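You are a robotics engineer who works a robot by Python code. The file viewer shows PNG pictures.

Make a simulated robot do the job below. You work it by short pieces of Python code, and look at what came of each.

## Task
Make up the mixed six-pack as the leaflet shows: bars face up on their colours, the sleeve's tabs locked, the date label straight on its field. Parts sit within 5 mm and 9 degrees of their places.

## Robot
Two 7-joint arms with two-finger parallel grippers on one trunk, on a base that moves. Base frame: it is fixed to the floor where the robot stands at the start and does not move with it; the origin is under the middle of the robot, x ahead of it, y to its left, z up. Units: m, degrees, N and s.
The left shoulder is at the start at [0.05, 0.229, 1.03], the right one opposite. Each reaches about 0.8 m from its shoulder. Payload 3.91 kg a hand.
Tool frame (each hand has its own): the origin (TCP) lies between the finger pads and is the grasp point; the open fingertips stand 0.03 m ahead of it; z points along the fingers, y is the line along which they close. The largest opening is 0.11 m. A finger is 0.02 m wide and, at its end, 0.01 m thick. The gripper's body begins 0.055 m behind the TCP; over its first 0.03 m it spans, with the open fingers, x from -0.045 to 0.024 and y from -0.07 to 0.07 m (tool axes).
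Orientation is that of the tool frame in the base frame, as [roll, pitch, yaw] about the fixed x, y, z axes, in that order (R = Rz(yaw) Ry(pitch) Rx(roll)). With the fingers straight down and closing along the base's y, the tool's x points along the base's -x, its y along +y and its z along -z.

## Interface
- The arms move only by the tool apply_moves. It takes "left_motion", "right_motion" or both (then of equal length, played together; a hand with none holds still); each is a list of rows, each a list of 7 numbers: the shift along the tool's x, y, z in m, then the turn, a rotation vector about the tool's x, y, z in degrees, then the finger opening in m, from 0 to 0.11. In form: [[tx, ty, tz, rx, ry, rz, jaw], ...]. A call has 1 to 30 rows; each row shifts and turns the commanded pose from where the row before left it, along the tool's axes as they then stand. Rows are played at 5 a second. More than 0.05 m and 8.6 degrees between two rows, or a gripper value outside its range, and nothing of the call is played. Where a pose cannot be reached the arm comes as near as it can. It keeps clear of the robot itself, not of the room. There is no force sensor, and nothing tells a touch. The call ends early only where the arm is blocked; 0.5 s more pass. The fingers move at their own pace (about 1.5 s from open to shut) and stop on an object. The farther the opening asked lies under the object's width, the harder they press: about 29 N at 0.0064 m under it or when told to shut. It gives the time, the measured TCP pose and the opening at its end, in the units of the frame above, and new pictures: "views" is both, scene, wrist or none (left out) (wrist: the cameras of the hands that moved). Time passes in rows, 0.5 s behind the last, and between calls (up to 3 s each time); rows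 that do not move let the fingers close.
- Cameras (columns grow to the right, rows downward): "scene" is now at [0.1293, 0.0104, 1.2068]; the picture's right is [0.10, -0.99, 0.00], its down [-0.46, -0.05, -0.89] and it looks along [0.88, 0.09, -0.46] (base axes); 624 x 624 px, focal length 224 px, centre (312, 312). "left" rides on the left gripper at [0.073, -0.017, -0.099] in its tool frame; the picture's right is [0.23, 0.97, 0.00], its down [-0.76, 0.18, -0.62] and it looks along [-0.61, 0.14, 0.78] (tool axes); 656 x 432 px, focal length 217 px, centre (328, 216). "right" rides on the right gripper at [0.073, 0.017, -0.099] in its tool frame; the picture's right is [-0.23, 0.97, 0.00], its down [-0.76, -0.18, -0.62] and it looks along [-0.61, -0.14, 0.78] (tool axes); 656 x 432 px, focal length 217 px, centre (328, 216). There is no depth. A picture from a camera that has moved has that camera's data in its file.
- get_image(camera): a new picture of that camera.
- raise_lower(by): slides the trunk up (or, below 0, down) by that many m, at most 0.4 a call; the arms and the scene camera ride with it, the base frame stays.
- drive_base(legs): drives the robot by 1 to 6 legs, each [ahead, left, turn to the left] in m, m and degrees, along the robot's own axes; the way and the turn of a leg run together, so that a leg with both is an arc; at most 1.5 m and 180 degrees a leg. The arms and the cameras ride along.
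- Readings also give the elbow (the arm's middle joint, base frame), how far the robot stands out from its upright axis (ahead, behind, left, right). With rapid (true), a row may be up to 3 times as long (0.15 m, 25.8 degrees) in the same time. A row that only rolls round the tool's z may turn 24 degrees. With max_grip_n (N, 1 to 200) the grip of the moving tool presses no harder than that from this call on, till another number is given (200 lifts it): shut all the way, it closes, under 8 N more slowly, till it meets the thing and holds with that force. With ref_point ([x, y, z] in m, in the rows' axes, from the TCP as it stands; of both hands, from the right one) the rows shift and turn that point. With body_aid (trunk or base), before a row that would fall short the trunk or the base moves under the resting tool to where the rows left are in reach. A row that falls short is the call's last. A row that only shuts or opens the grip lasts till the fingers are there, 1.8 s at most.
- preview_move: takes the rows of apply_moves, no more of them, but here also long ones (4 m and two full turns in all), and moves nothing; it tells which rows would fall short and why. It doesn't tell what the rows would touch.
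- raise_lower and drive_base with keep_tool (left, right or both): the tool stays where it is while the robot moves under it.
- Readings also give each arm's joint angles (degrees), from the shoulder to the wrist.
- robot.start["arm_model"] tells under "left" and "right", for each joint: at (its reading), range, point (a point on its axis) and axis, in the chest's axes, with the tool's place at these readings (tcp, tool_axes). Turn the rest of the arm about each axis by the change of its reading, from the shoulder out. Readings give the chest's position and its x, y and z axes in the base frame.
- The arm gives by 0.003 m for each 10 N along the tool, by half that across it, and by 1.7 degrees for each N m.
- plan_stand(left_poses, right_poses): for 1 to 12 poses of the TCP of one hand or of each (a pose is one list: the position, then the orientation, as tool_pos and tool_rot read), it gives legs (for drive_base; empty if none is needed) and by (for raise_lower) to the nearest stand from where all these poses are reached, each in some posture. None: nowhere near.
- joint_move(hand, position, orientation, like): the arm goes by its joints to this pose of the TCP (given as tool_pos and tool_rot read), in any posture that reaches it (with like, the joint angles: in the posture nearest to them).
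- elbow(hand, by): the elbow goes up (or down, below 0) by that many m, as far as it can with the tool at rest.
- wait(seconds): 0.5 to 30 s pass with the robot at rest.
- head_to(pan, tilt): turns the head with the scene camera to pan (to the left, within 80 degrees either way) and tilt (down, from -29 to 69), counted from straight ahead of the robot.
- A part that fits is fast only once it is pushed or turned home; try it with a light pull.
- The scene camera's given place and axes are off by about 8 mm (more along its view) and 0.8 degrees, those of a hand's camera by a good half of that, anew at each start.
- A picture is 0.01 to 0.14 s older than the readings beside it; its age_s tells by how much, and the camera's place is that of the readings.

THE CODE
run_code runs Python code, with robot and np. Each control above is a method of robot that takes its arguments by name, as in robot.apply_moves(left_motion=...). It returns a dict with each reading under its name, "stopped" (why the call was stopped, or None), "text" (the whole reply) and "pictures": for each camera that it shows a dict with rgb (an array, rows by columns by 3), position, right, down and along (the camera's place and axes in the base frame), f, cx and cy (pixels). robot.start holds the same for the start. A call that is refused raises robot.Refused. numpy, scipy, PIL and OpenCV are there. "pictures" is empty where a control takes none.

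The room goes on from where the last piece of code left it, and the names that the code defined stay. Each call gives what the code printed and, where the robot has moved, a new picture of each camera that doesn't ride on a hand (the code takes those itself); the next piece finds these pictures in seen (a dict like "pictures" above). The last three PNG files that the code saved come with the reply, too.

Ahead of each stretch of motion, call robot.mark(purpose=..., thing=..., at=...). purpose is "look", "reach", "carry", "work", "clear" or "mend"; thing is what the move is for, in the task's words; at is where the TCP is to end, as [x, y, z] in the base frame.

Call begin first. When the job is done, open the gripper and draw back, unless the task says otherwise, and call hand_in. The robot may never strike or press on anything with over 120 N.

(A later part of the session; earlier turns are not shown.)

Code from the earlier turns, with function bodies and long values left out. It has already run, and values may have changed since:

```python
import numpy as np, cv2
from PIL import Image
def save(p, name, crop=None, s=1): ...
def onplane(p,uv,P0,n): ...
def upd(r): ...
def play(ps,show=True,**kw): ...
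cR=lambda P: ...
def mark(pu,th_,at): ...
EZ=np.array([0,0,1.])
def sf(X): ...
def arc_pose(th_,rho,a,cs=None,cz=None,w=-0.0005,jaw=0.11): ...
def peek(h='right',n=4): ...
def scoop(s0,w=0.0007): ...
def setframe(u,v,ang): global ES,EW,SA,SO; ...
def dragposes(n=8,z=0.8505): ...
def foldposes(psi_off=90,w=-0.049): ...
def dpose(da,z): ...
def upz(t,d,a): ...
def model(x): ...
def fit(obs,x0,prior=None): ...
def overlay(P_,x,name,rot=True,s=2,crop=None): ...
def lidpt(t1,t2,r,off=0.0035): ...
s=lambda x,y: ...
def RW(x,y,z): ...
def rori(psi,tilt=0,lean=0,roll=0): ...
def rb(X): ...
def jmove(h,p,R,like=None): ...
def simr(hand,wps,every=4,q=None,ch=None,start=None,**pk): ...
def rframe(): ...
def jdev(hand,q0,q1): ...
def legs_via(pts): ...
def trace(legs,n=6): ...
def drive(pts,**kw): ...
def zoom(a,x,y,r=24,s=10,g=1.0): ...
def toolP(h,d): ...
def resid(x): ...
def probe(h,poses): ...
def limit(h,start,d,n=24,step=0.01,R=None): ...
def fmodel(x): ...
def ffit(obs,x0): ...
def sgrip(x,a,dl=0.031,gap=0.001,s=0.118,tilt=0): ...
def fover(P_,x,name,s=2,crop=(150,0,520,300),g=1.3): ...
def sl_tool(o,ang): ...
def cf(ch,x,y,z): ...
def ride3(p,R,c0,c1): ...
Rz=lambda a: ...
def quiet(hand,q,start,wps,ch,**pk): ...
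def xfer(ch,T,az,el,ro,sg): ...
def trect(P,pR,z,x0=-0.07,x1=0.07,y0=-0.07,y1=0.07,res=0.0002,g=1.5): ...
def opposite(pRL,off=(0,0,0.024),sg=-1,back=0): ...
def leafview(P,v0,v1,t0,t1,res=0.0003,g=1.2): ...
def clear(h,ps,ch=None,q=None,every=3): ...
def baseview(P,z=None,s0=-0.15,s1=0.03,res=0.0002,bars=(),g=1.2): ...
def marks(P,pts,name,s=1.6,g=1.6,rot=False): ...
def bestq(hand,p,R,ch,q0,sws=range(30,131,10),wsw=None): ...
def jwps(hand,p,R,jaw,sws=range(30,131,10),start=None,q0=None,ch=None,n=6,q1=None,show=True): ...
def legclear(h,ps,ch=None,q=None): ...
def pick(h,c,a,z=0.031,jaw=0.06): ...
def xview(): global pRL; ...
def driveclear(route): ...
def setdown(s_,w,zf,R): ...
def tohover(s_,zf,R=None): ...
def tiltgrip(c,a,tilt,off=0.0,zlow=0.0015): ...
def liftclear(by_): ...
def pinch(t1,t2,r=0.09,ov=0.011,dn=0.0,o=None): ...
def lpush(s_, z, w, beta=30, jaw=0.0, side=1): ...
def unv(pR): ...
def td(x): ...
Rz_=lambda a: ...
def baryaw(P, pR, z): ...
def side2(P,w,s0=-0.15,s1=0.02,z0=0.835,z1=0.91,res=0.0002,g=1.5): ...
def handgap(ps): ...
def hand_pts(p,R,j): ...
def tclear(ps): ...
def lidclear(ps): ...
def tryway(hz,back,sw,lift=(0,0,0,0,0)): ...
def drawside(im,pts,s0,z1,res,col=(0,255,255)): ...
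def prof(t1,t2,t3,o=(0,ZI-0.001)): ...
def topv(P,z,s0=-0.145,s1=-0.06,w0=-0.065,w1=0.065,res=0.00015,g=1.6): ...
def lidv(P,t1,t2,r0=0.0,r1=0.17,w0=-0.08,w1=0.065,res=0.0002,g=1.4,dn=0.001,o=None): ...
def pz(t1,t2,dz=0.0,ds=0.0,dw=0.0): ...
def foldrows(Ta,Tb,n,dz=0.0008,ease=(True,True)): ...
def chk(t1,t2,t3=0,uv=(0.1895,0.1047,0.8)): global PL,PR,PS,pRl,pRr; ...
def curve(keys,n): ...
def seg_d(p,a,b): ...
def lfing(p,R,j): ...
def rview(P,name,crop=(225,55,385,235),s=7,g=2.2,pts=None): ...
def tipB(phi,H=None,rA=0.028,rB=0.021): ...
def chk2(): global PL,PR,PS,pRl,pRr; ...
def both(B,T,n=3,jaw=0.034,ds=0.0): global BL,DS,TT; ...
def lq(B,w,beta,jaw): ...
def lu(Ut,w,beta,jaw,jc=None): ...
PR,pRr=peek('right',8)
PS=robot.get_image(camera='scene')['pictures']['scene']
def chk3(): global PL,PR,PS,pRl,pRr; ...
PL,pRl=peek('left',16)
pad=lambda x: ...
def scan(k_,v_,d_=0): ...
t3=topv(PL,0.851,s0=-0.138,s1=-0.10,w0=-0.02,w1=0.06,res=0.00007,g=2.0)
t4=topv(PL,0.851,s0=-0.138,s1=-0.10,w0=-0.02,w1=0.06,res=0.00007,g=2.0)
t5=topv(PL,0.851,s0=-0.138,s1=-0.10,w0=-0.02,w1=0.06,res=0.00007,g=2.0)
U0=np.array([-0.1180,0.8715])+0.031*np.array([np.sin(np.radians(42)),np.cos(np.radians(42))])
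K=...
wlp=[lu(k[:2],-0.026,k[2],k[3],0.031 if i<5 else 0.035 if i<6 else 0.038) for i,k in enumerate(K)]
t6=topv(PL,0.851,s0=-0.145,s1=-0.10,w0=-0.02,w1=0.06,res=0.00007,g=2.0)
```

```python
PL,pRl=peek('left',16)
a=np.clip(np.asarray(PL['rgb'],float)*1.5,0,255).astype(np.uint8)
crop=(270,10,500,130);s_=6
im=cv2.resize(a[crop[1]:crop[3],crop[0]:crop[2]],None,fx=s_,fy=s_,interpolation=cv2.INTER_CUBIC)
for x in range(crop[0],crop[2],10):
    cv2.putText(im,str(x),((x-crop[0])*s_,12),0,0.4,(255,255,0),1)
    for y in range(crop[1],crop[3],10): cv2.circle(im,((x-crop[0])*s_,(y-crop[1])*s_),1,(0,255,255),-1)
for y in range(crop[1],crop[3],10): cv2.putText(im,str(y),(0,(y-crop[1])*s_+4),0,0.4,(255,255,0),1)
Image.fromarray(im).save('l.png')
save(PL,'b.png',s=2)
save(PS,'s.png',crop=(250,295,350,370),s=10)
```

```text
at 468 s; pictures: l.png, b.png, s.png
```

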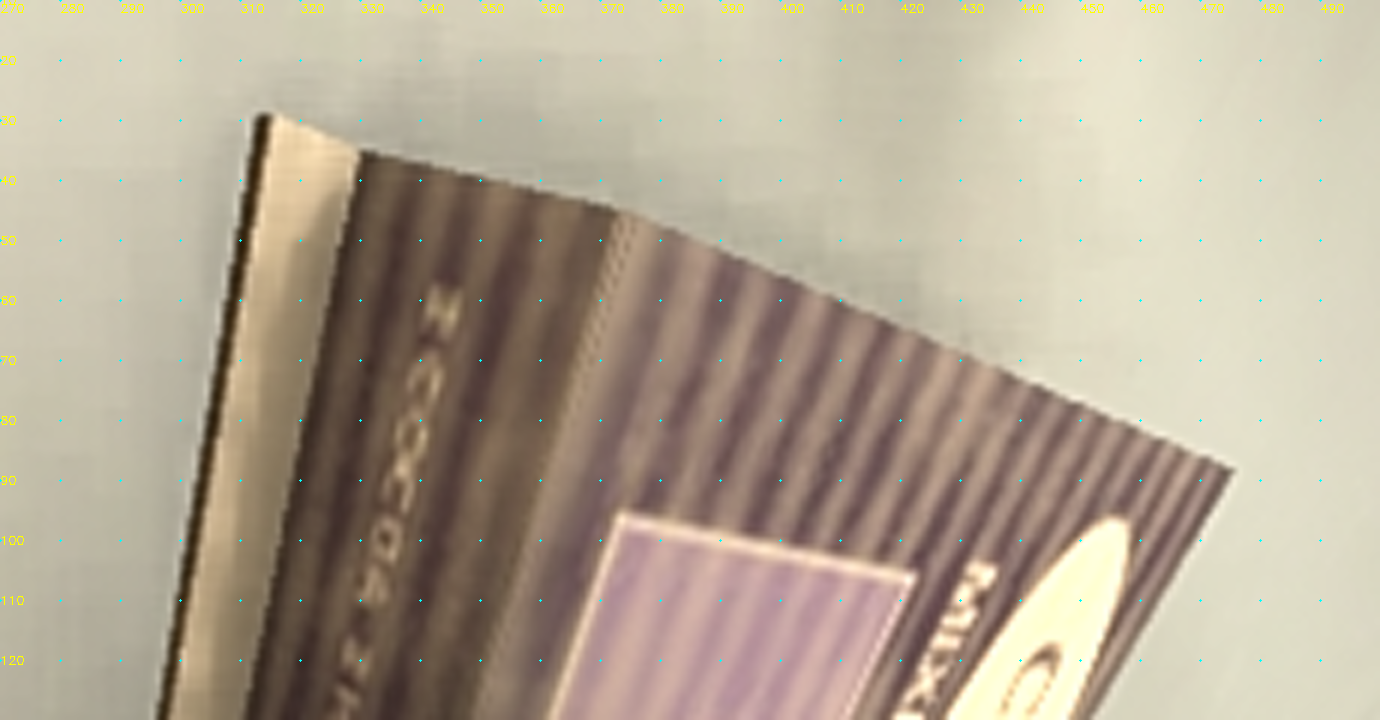

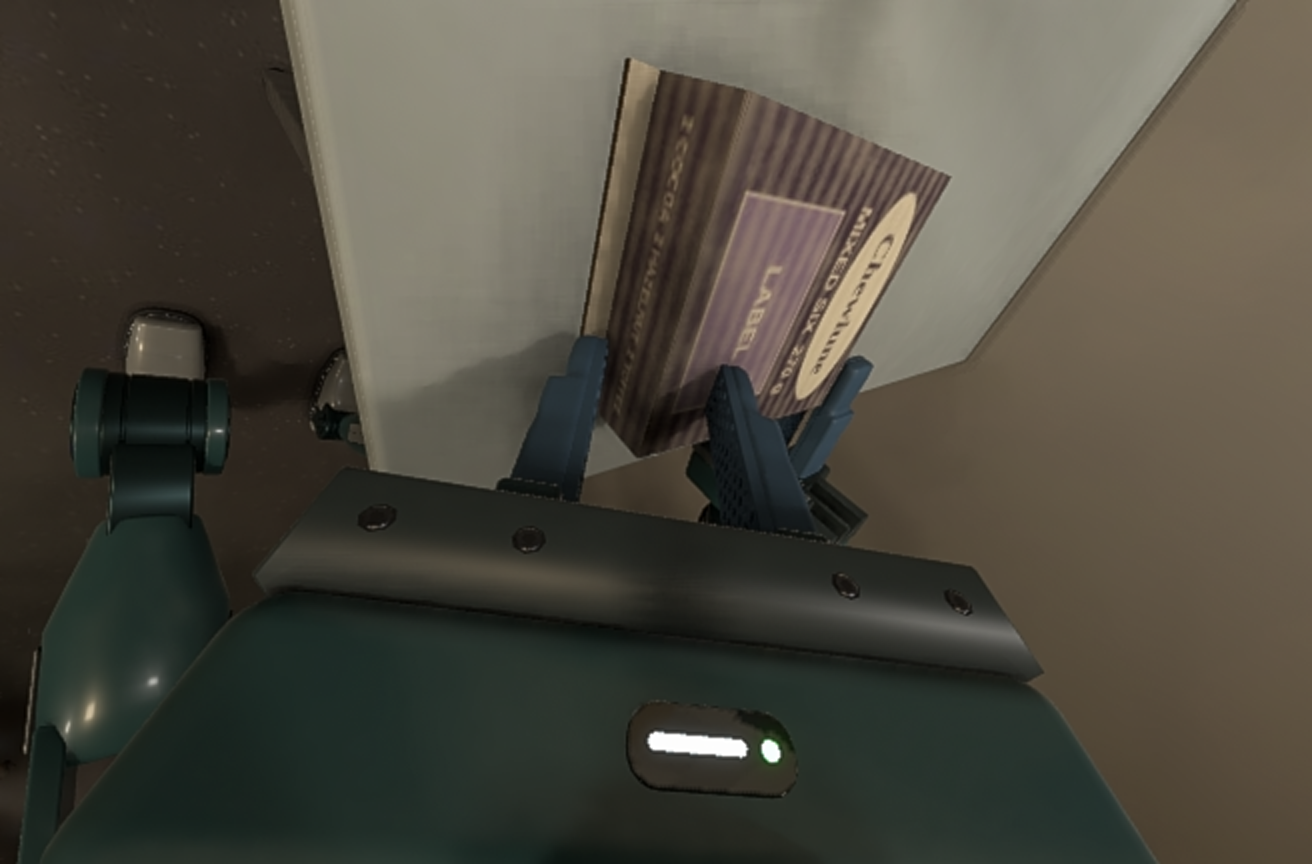

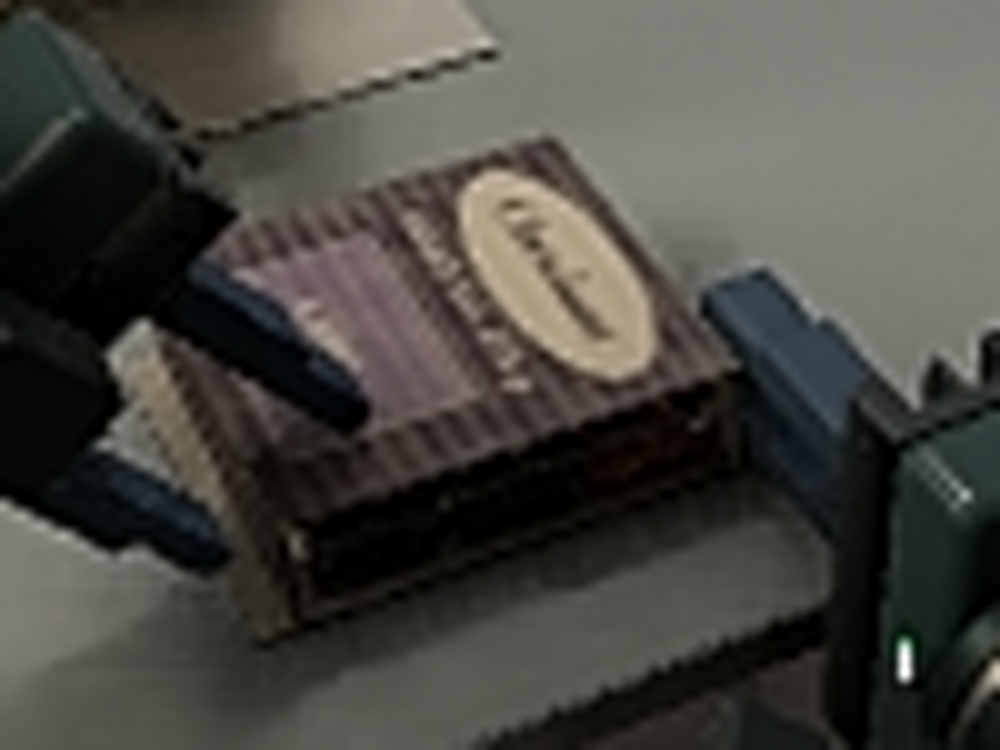

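```python
for zb in(0.850,0.852,0.854):
    pts={'lip':((315.3,29),zb),'flapbot':((330.2,35),zb),'h3':((374,45.5),zb+0.035),'h2':((475.8,88),zb+0.0352),'f_far_front':((373,95),zb+0.035),'f_far_back':((422.5,105.7),zb+0.035),'h3near':((322,229),zb+0.035)}
    print(zb,{k_:sf(onplane(PL,uv,[0,0,z],EZ))[:2].round(4).tolist() for k_,(uv,z) in pts.items()})
```

```text
0.85 {'lip': [-0.1258, 0.0569], 'flapbot': [-0.1159, 0.0565], 'h3': [-0.1173, 0.0564], 'h2': [0.0064, 0.0527], 'f_far_front': [-0.1078, 0.0373], 'f_far_back': [-0.057, 0.0354], 'h3near': [-0.1171, -0.055]}
0.852 {'lip': [-0.1271, 0.0568], 'flapbot': [-0.1174, 0.0564], 'h3': [-0.1194, 0.0563], 'h2': [0.0014, 0.0526], 'f_far_front': [-0.1101, 0.0376], 'f_far_back': [-0.0605, 0.0358], 'h3near': [-0.1192, -0.0526]}
0.854 {'lip': [-0.1285, 0.0567], 'flapbot': [-0.1189, 0.0563], 'h3': [-0.1214, 0.0562], 'h2': [-0.0035, 0.0526], 'f_far_front': [-0.1124, 0.0379], 'f_far_back': [-0.0639, 0.0362], 'h3near': [-0.1213, -0.0501]}
at 468 s; pictures: none, as the robot has not moved
```

```python
Uc=np.array([U0[0]-0.0010,0.8892])
K=curve([[0,*Uc],[3,Uc[0],Uc[1]+0.007]],3)
wlp=[lu(k,-0.026,53,0.038) for k in K]
mark('clear','lid of the sleeve',wlp[-1][0])
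r=play({'left':wlp})
chk3()
t7=topv(PL,0.851,s0=-0.145,s1=-0.10,w0=-0.02,w1=0.06,res=0.00007,g=2.0);Image.fromarray(np.hstack([t6,t7])).save('l.png')
```

```text
left at [0.0596 0.0773 0.9079] err mm [ 0.5  0.4 -0.6] deg 0.22 w 0.0383 elbow [-0.284 -0.044  0.913] [43.2, 22.2, -34.0, 100.8, 60.0, -87.8, -109.9] t 469.2
R [ 0.014  -0.0612  0.8797] [ 0.0125 -0.0605  0.88  ] L [-0.1314 -0.0252  0.9065] [-0.1313 -0.026   0.9085] [-0.2073  0.0508  0.9773]
at 469 s; pictures: scene, r.png, s.png, l.png
```

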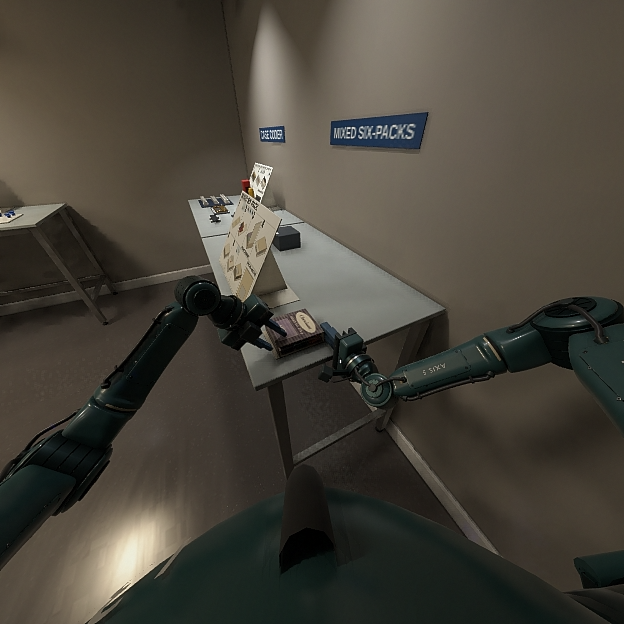

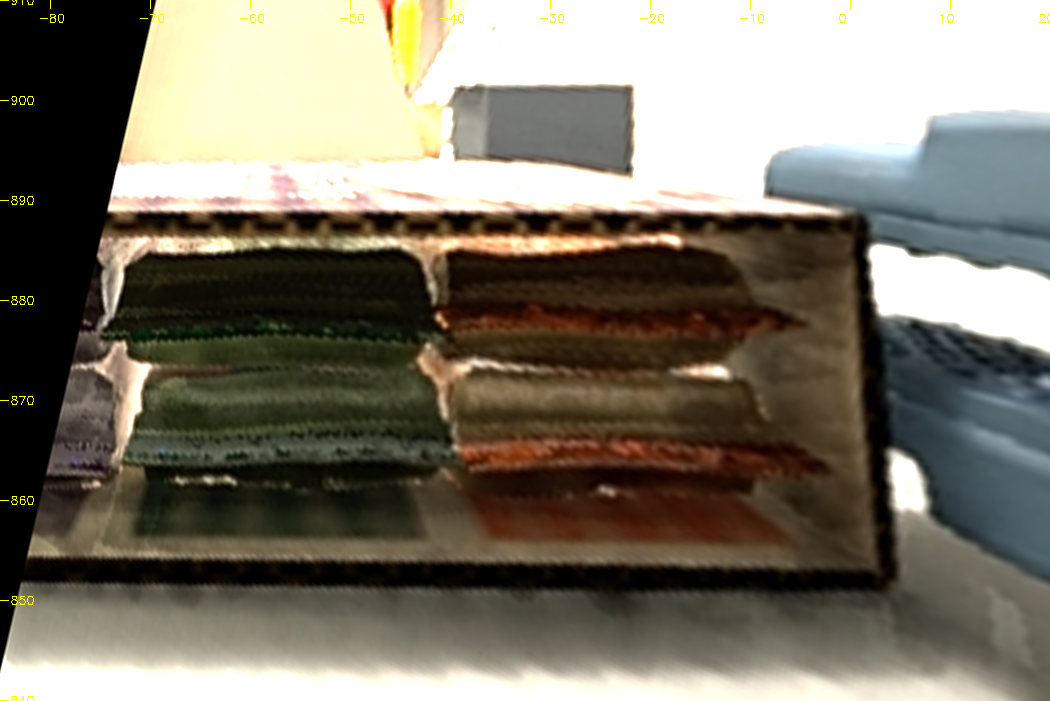

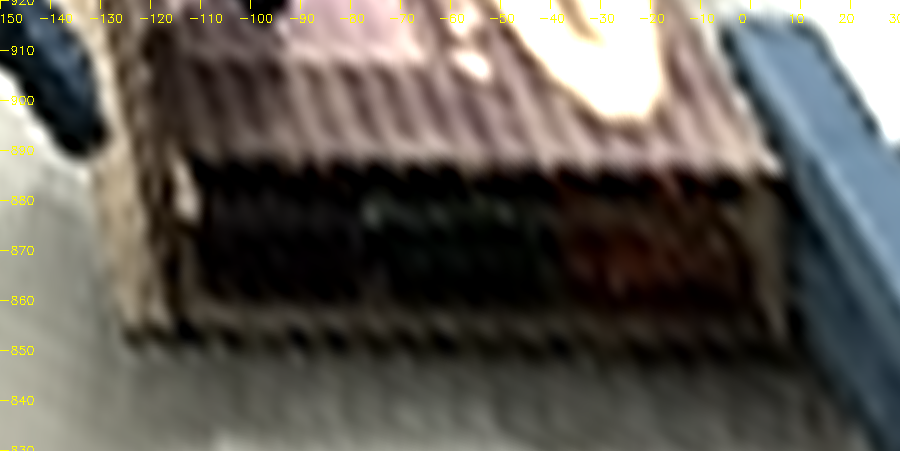

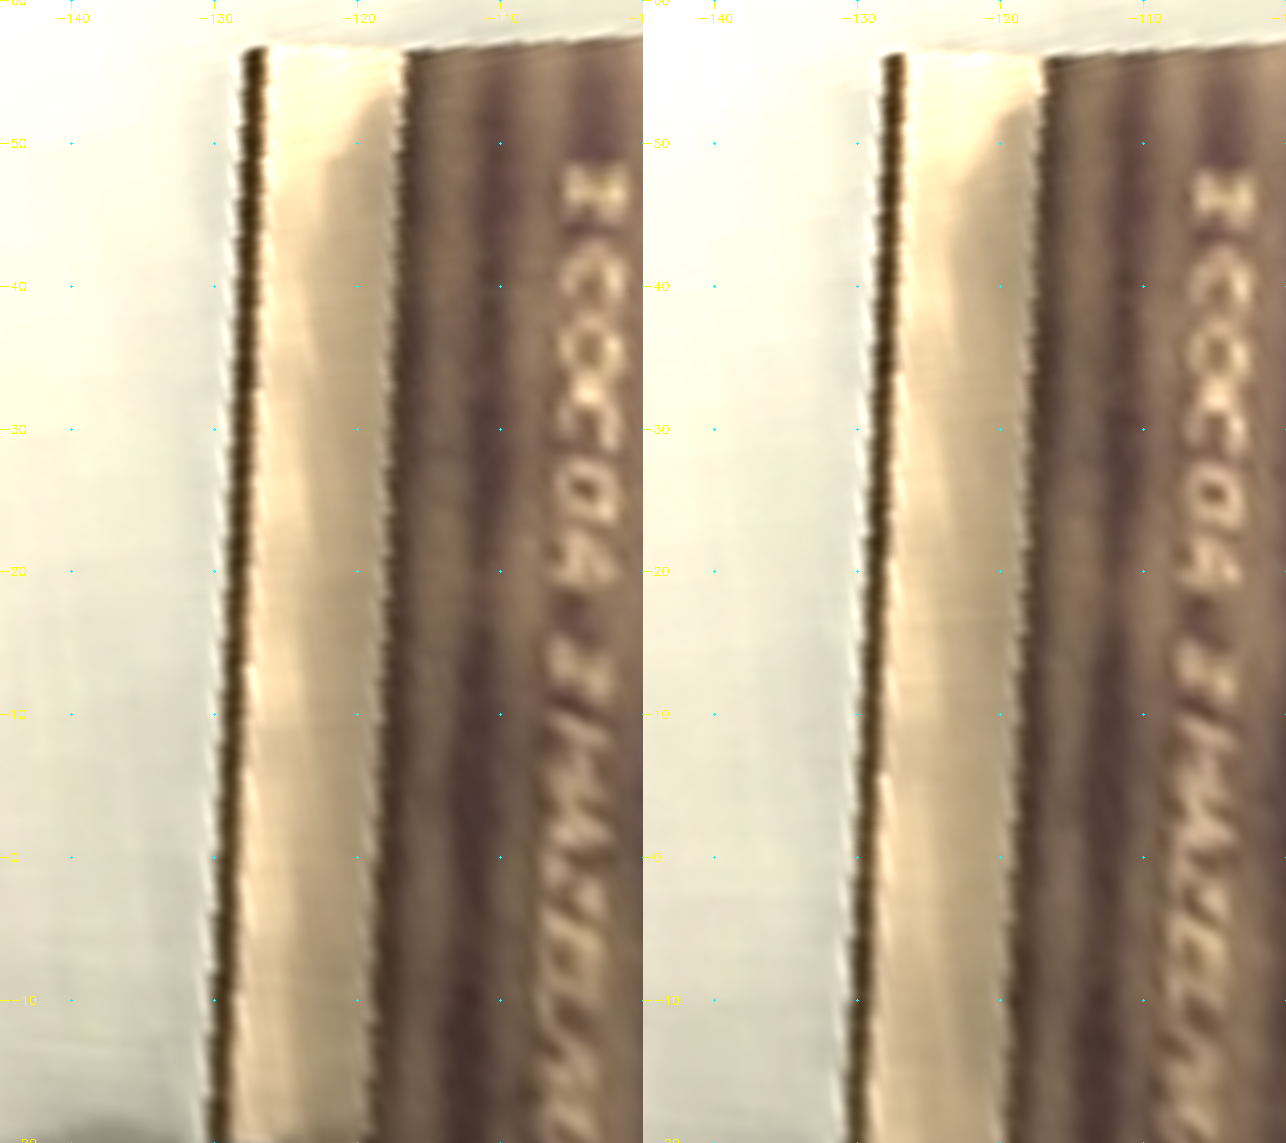

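```python
PRa=PR;PLa=PL
r=upd(robot.wait(seconds=20))
chk3()
t8=topv(PL,0.851,s0=-0.145,s1=-0.10,w0=-0.02,w1=0.06,res=0.00007,g=2.0);Image.fromarray(np.hstack([t7,t8])).save('l.png')
d_=np.clip(128+4*(np.asarray(PL['rgb'],float)-np.asarray(PLa['rgb'],float)),0,255).astype(np.uint8)[10:240,270:500]
e_=np.clip(128+4*(np.asarray(PR['rgb'],float)-np.asarray(PRa['rgb'],float)),0,255).astype(np.uint8)[0:230,200:430]
Image.fromarray(cv2.resize(np.hstack([d_,e_]),None,fx=3,fy=3)).save('s.png')
```

```text
R [ 0.014  -0.0612  0.8796] [ 0.0125 -0.0605  0.88  ] L [-0.1314 -0.0251  0.9063] [-0.1313 -0.026   0.9085] [-0.2073  0.0509  0.9771]
at 489 s; pictures: scene, r.png, l.png, s.png
```

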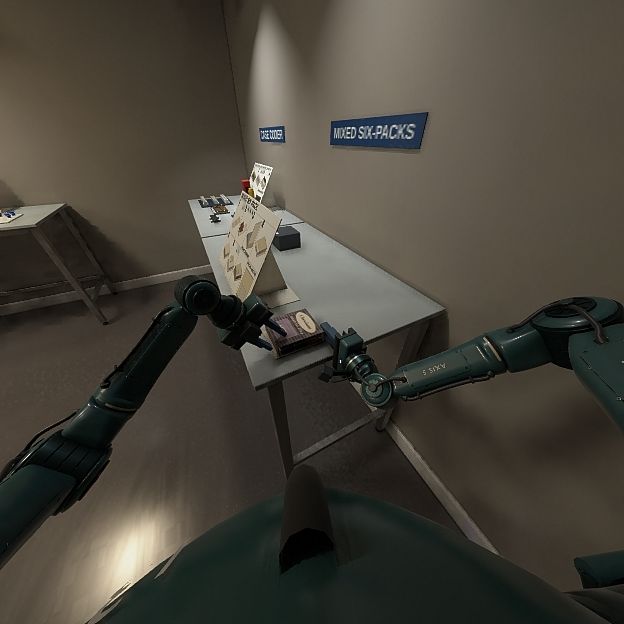

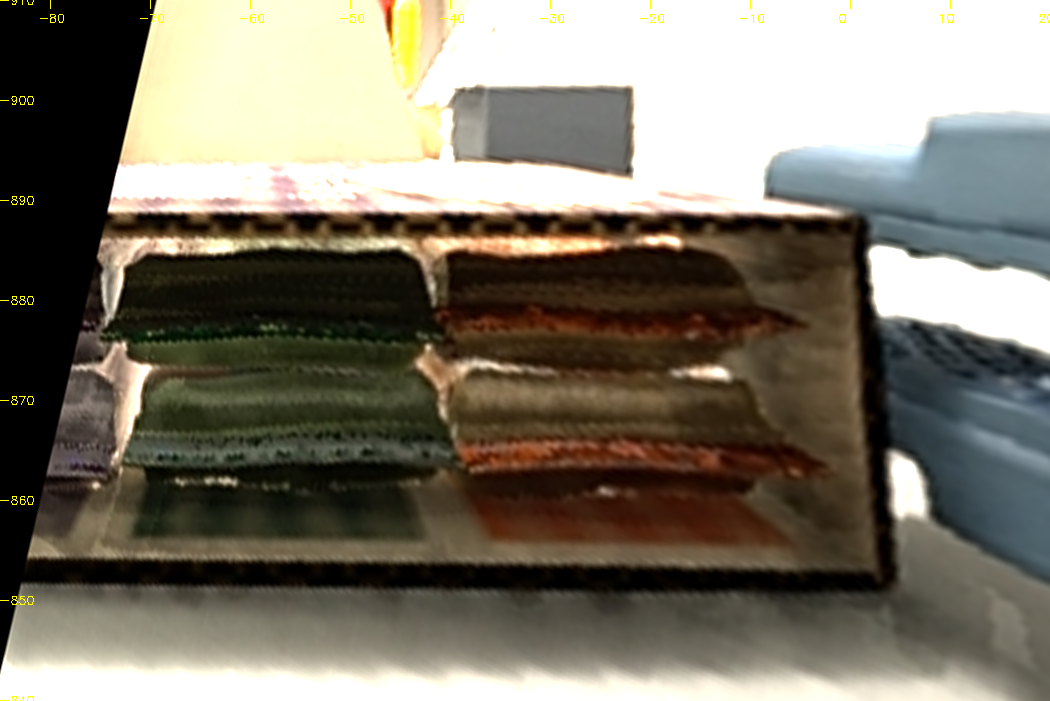

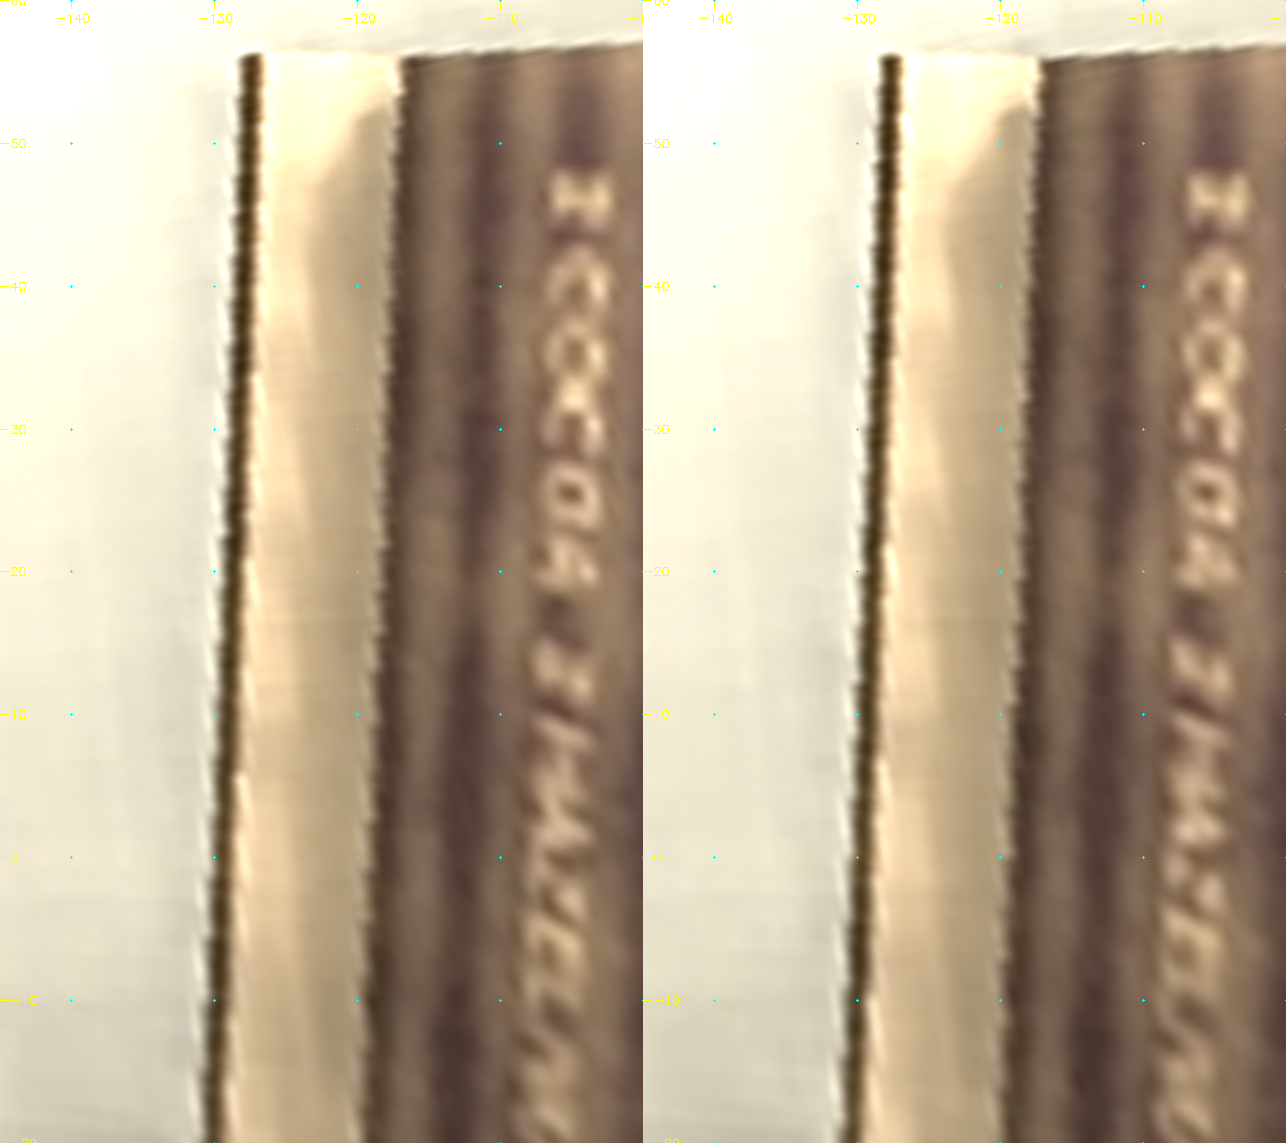

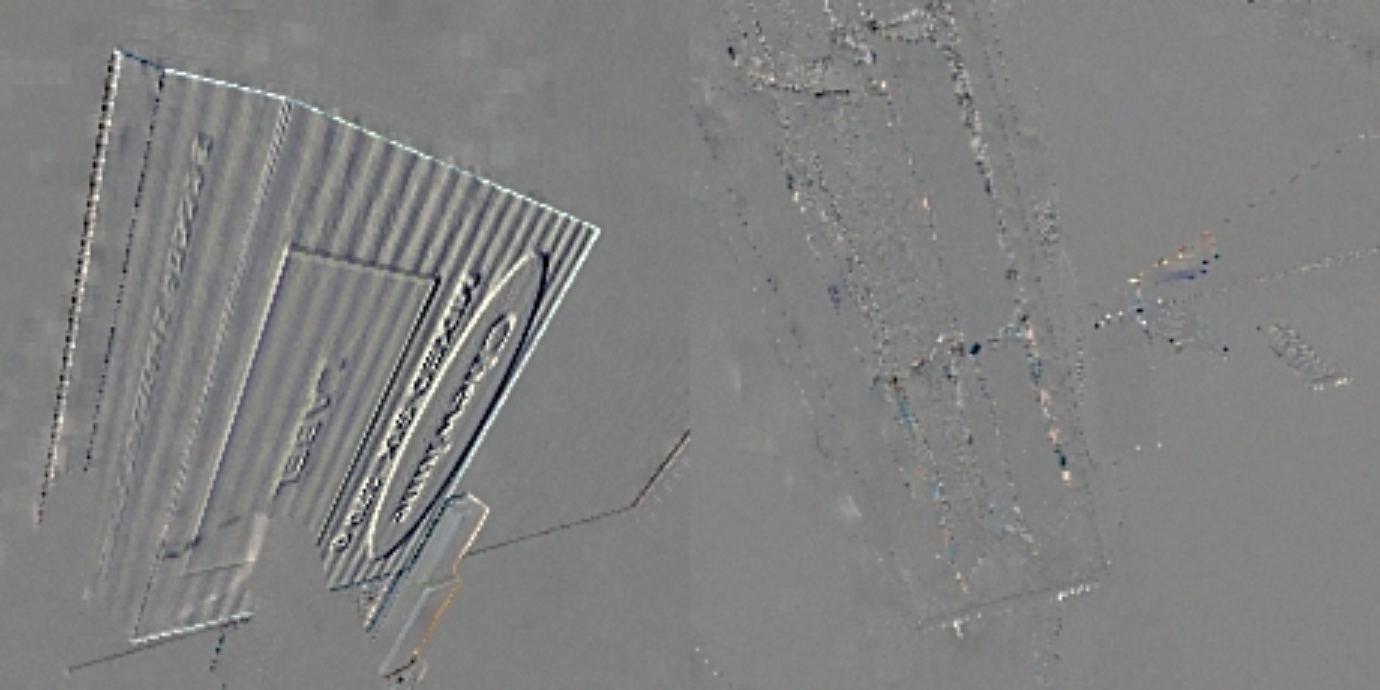

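```python
K=curve([[0,-0.1286,0.8733,-0.026],[2,-0.1235,0.8678,-0.029],[4,-0.1175,0.8668,-0.030],[6,-0.1135,0.8663,-0.030]],6)
wlp=[lq(k[:2],k[2],53,0.038) for k in K]
mark('work','tabs: push the flap home',wlp[-1][0])
r=play({'left':wlp})
chk3()
t9=topv(PL,0.851,s0=-0.145,s1=-0.10,w0=-0.02,w1=0.06,res=0.00007,g=2.0);Image.fromarray(np.hstack([t8,t9])).save('l.png')
```

```text
left at [0.0723 0.0742 0.902 ] err mm [-1.9  1.1  0.5] deg 1.0 w 0.0392 elbow [-0.275 -0.045  0.91 ] [43.8, 20.4, -35.7, 99.6, 58.5, -87.6, -109.0] t 490.8
R [ 0.0176 -0.0602  0.8802] [ 0.0125 -0.0605  0.88  ] L [-0.1187 -0.0294  0.9009] [-0.1162 -0.03    0.9015] [-0.1937  0.0465  0.9725]
at 491 s; pictures: scene, r.png, s.png, l.png
```

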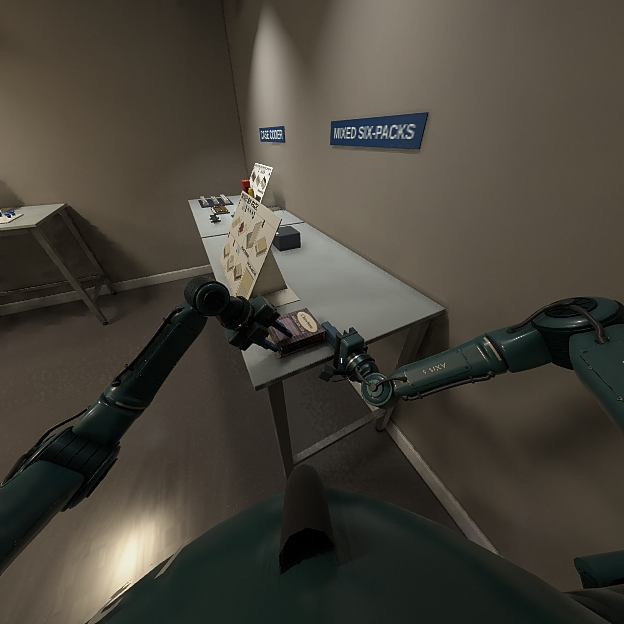

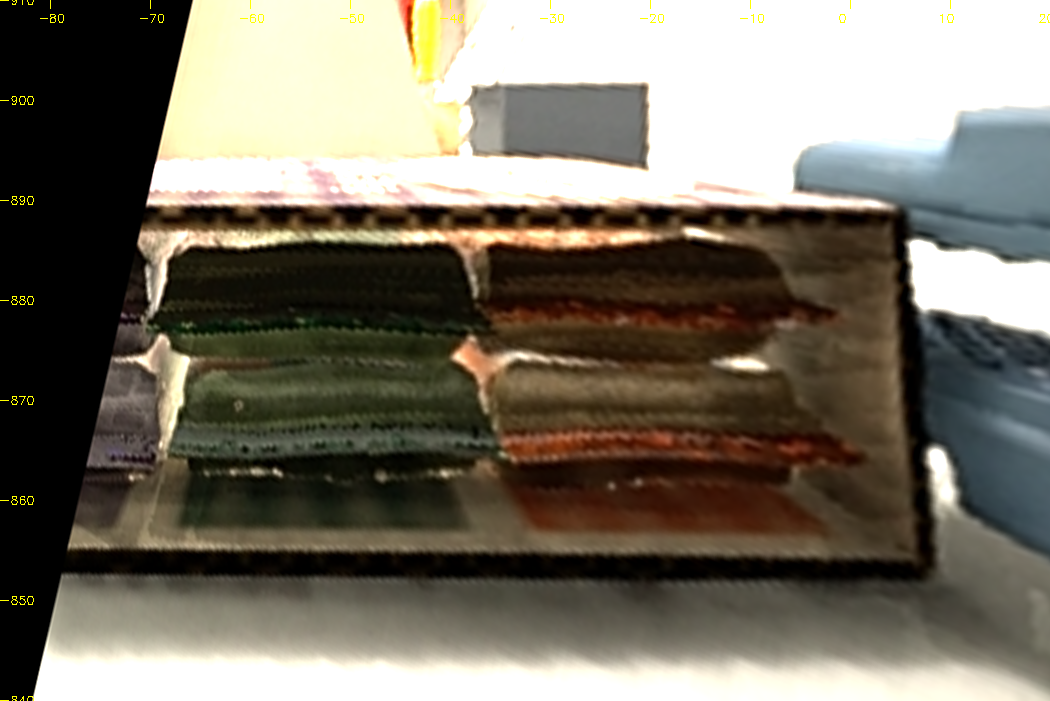

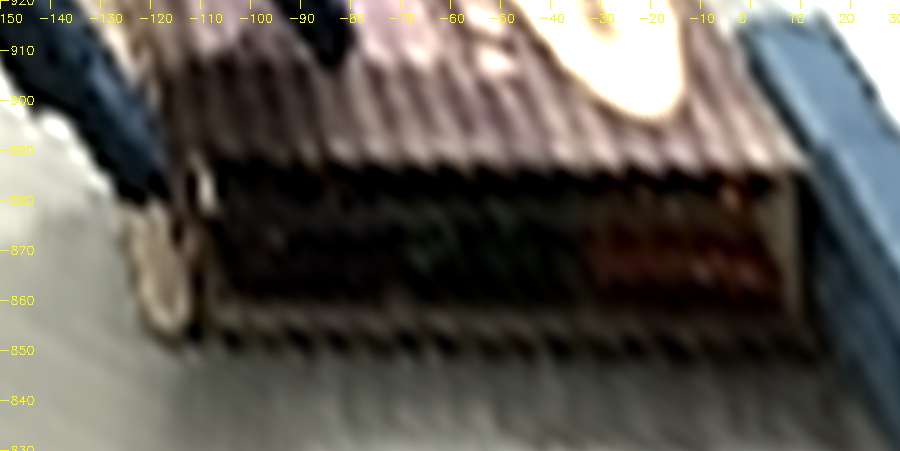

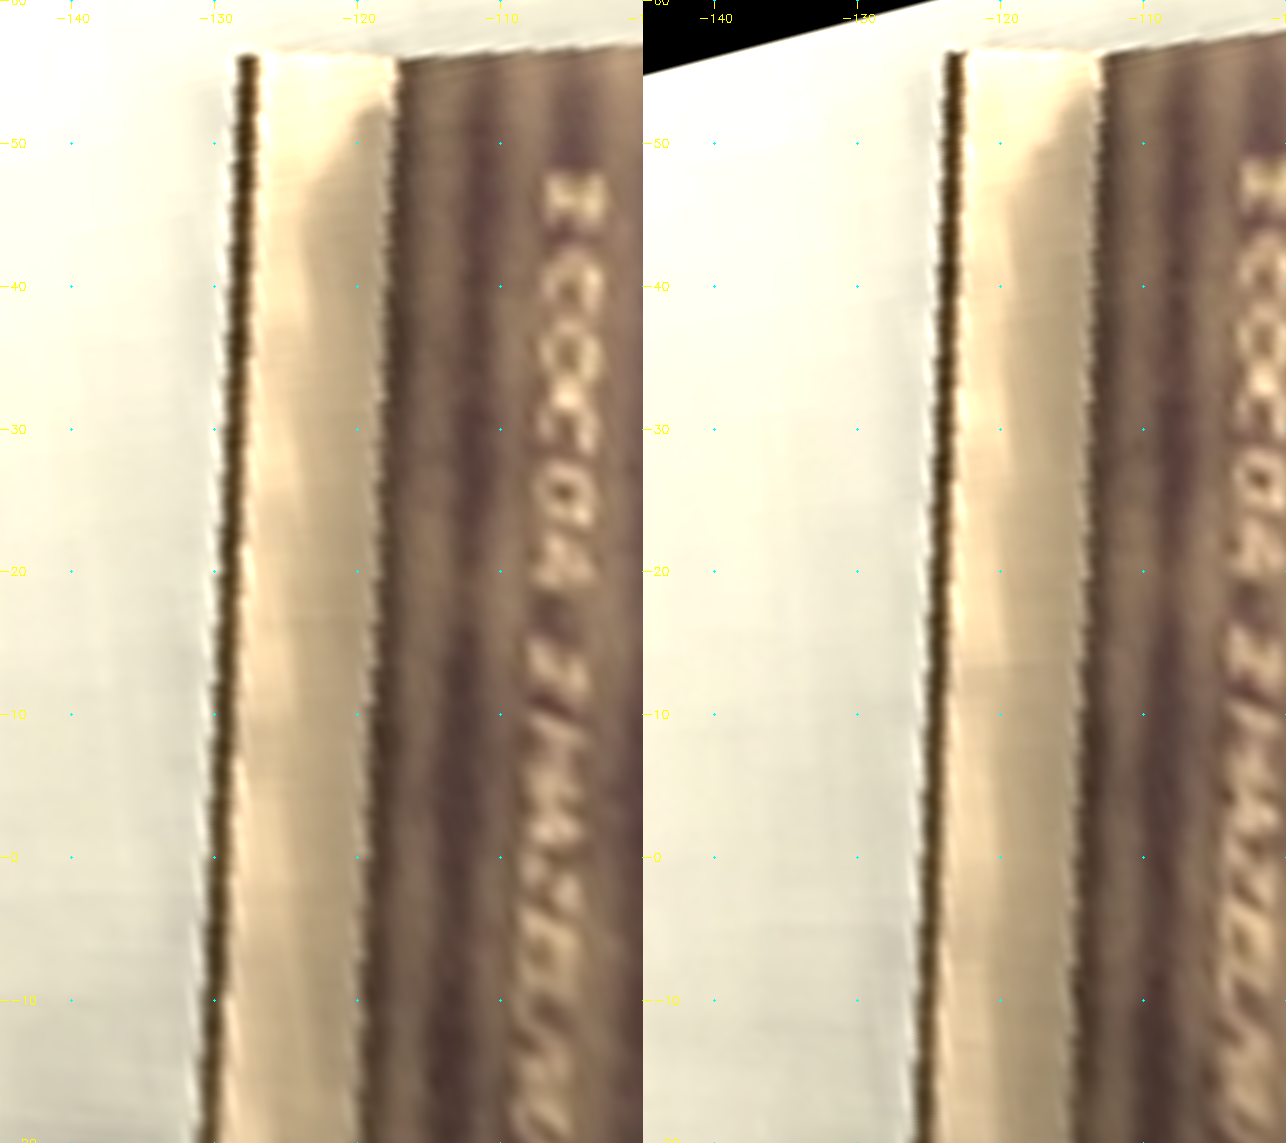

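```python
K=curve([[0,-0.1135,0.8663],[1,-0.1150,0.8672],[4,-0.1156,0.8725]],4)
wlp=[lq(k,-0.030,53,0.038) for k in K]
mark('work','tabs: light pull to try the lock',wlp[-1][0])
r=play({'left':wlp})
chk3()
t10=topv(PL,0.855,s0=-0.145,s1=-0.10,w0=-0.02,w1=0.06,res=0.00007,g=2.0);Image.fromarray(np.hstack([t9,t10])).save('l.png')
```

```text
left at [0.073  0.073  0.9061] err mm [ 0.8 -0.  -1.6] deg 0.64 w 0.039 elbow [-0.278 -0.046  0.911] [44.0, 20.5, -35.5, 100.0, 58.8, -87.7, -108.8] t 492.0
R [ 0.0166 -0.062   0.8796] [ 0.0125 -0.0605  0.88  ] L [-0.1189 -0.0298  0.9053] [-0.1183 -0.03    0.9077] [-0.1941  0.0463  0.9765]
at 492 s; pictures: scene, r.png, s.png, l.png
```

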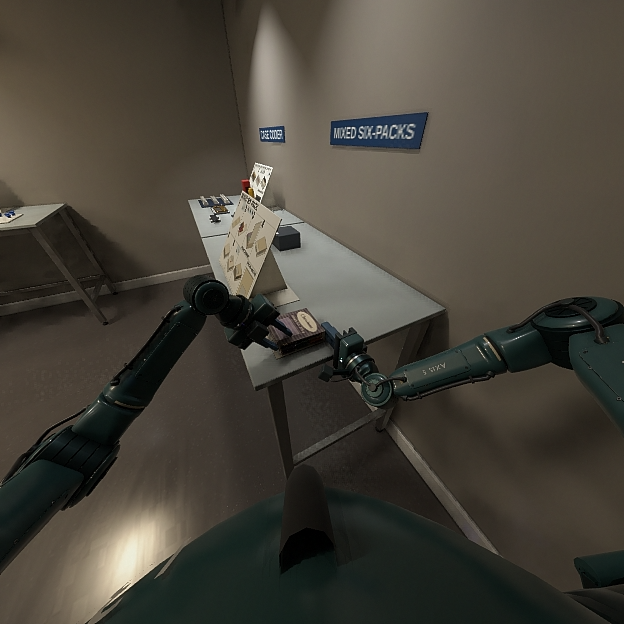

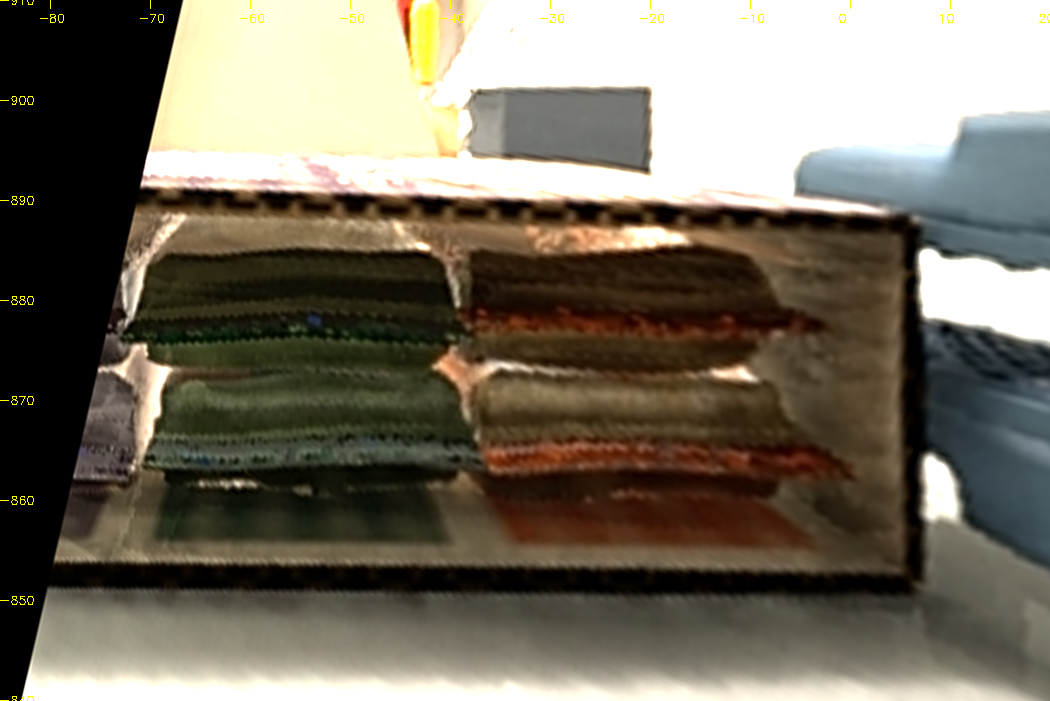

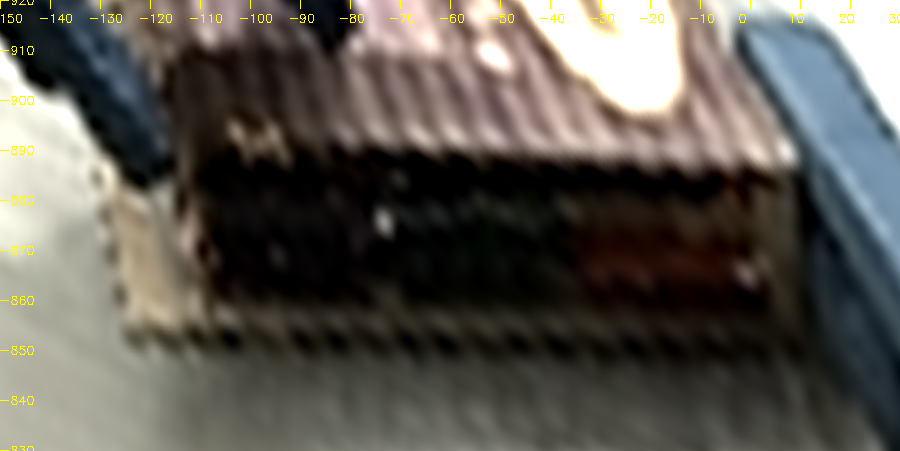

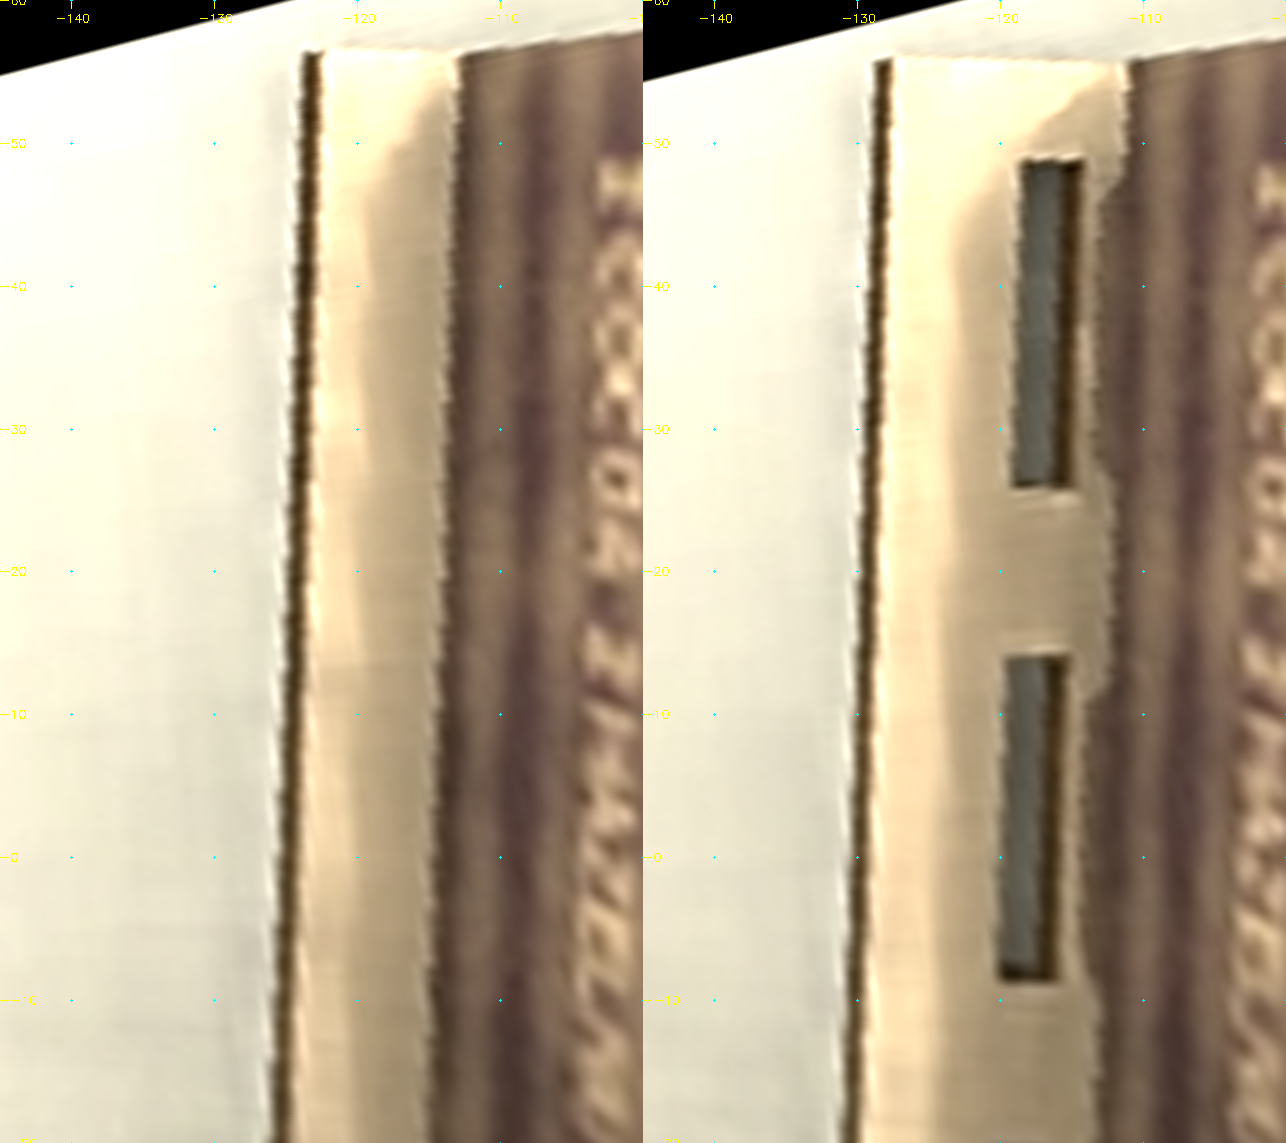

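```python
K=curve([[0,-0.1156,0.8725],[3,-0.1160,0.8660]],3)
wlp=[lq(k,-0.030,53,0.038) for k in K]
mark('mend','tabs: seat them again',wlp[-1][0])
r=play({'left':wlp})
chk3()
t11=topv(PL,0.851,s0=-0.145,s1=-0.10,w0=-0.02,w1=0.06,res=0.00007,g=2.0);Image.fromarray(np.hstack([t10,t11])).save('l.png')
```

```text
left at [0.0727 0.0734 0.9024] err mm [1.  0.3 1.2] deg 0.32 w 0.0379 elbow [-0.278 -0.045  0.909] [43.3, 20.8, -35.5, 100.1, 58.7, -86.6, -109.3] t 493.2
R [ 0.0164 -0.0621  0.8799] [ 0.0125 -0.0605  0.88  ] L [-0.1188 -0.0299  0.9008] [-0.1187 -0.03    0.9012] [-0.1947  0.046   0.9715]
at 493 s; pictures: scene, r.png, s.png, l.png
```

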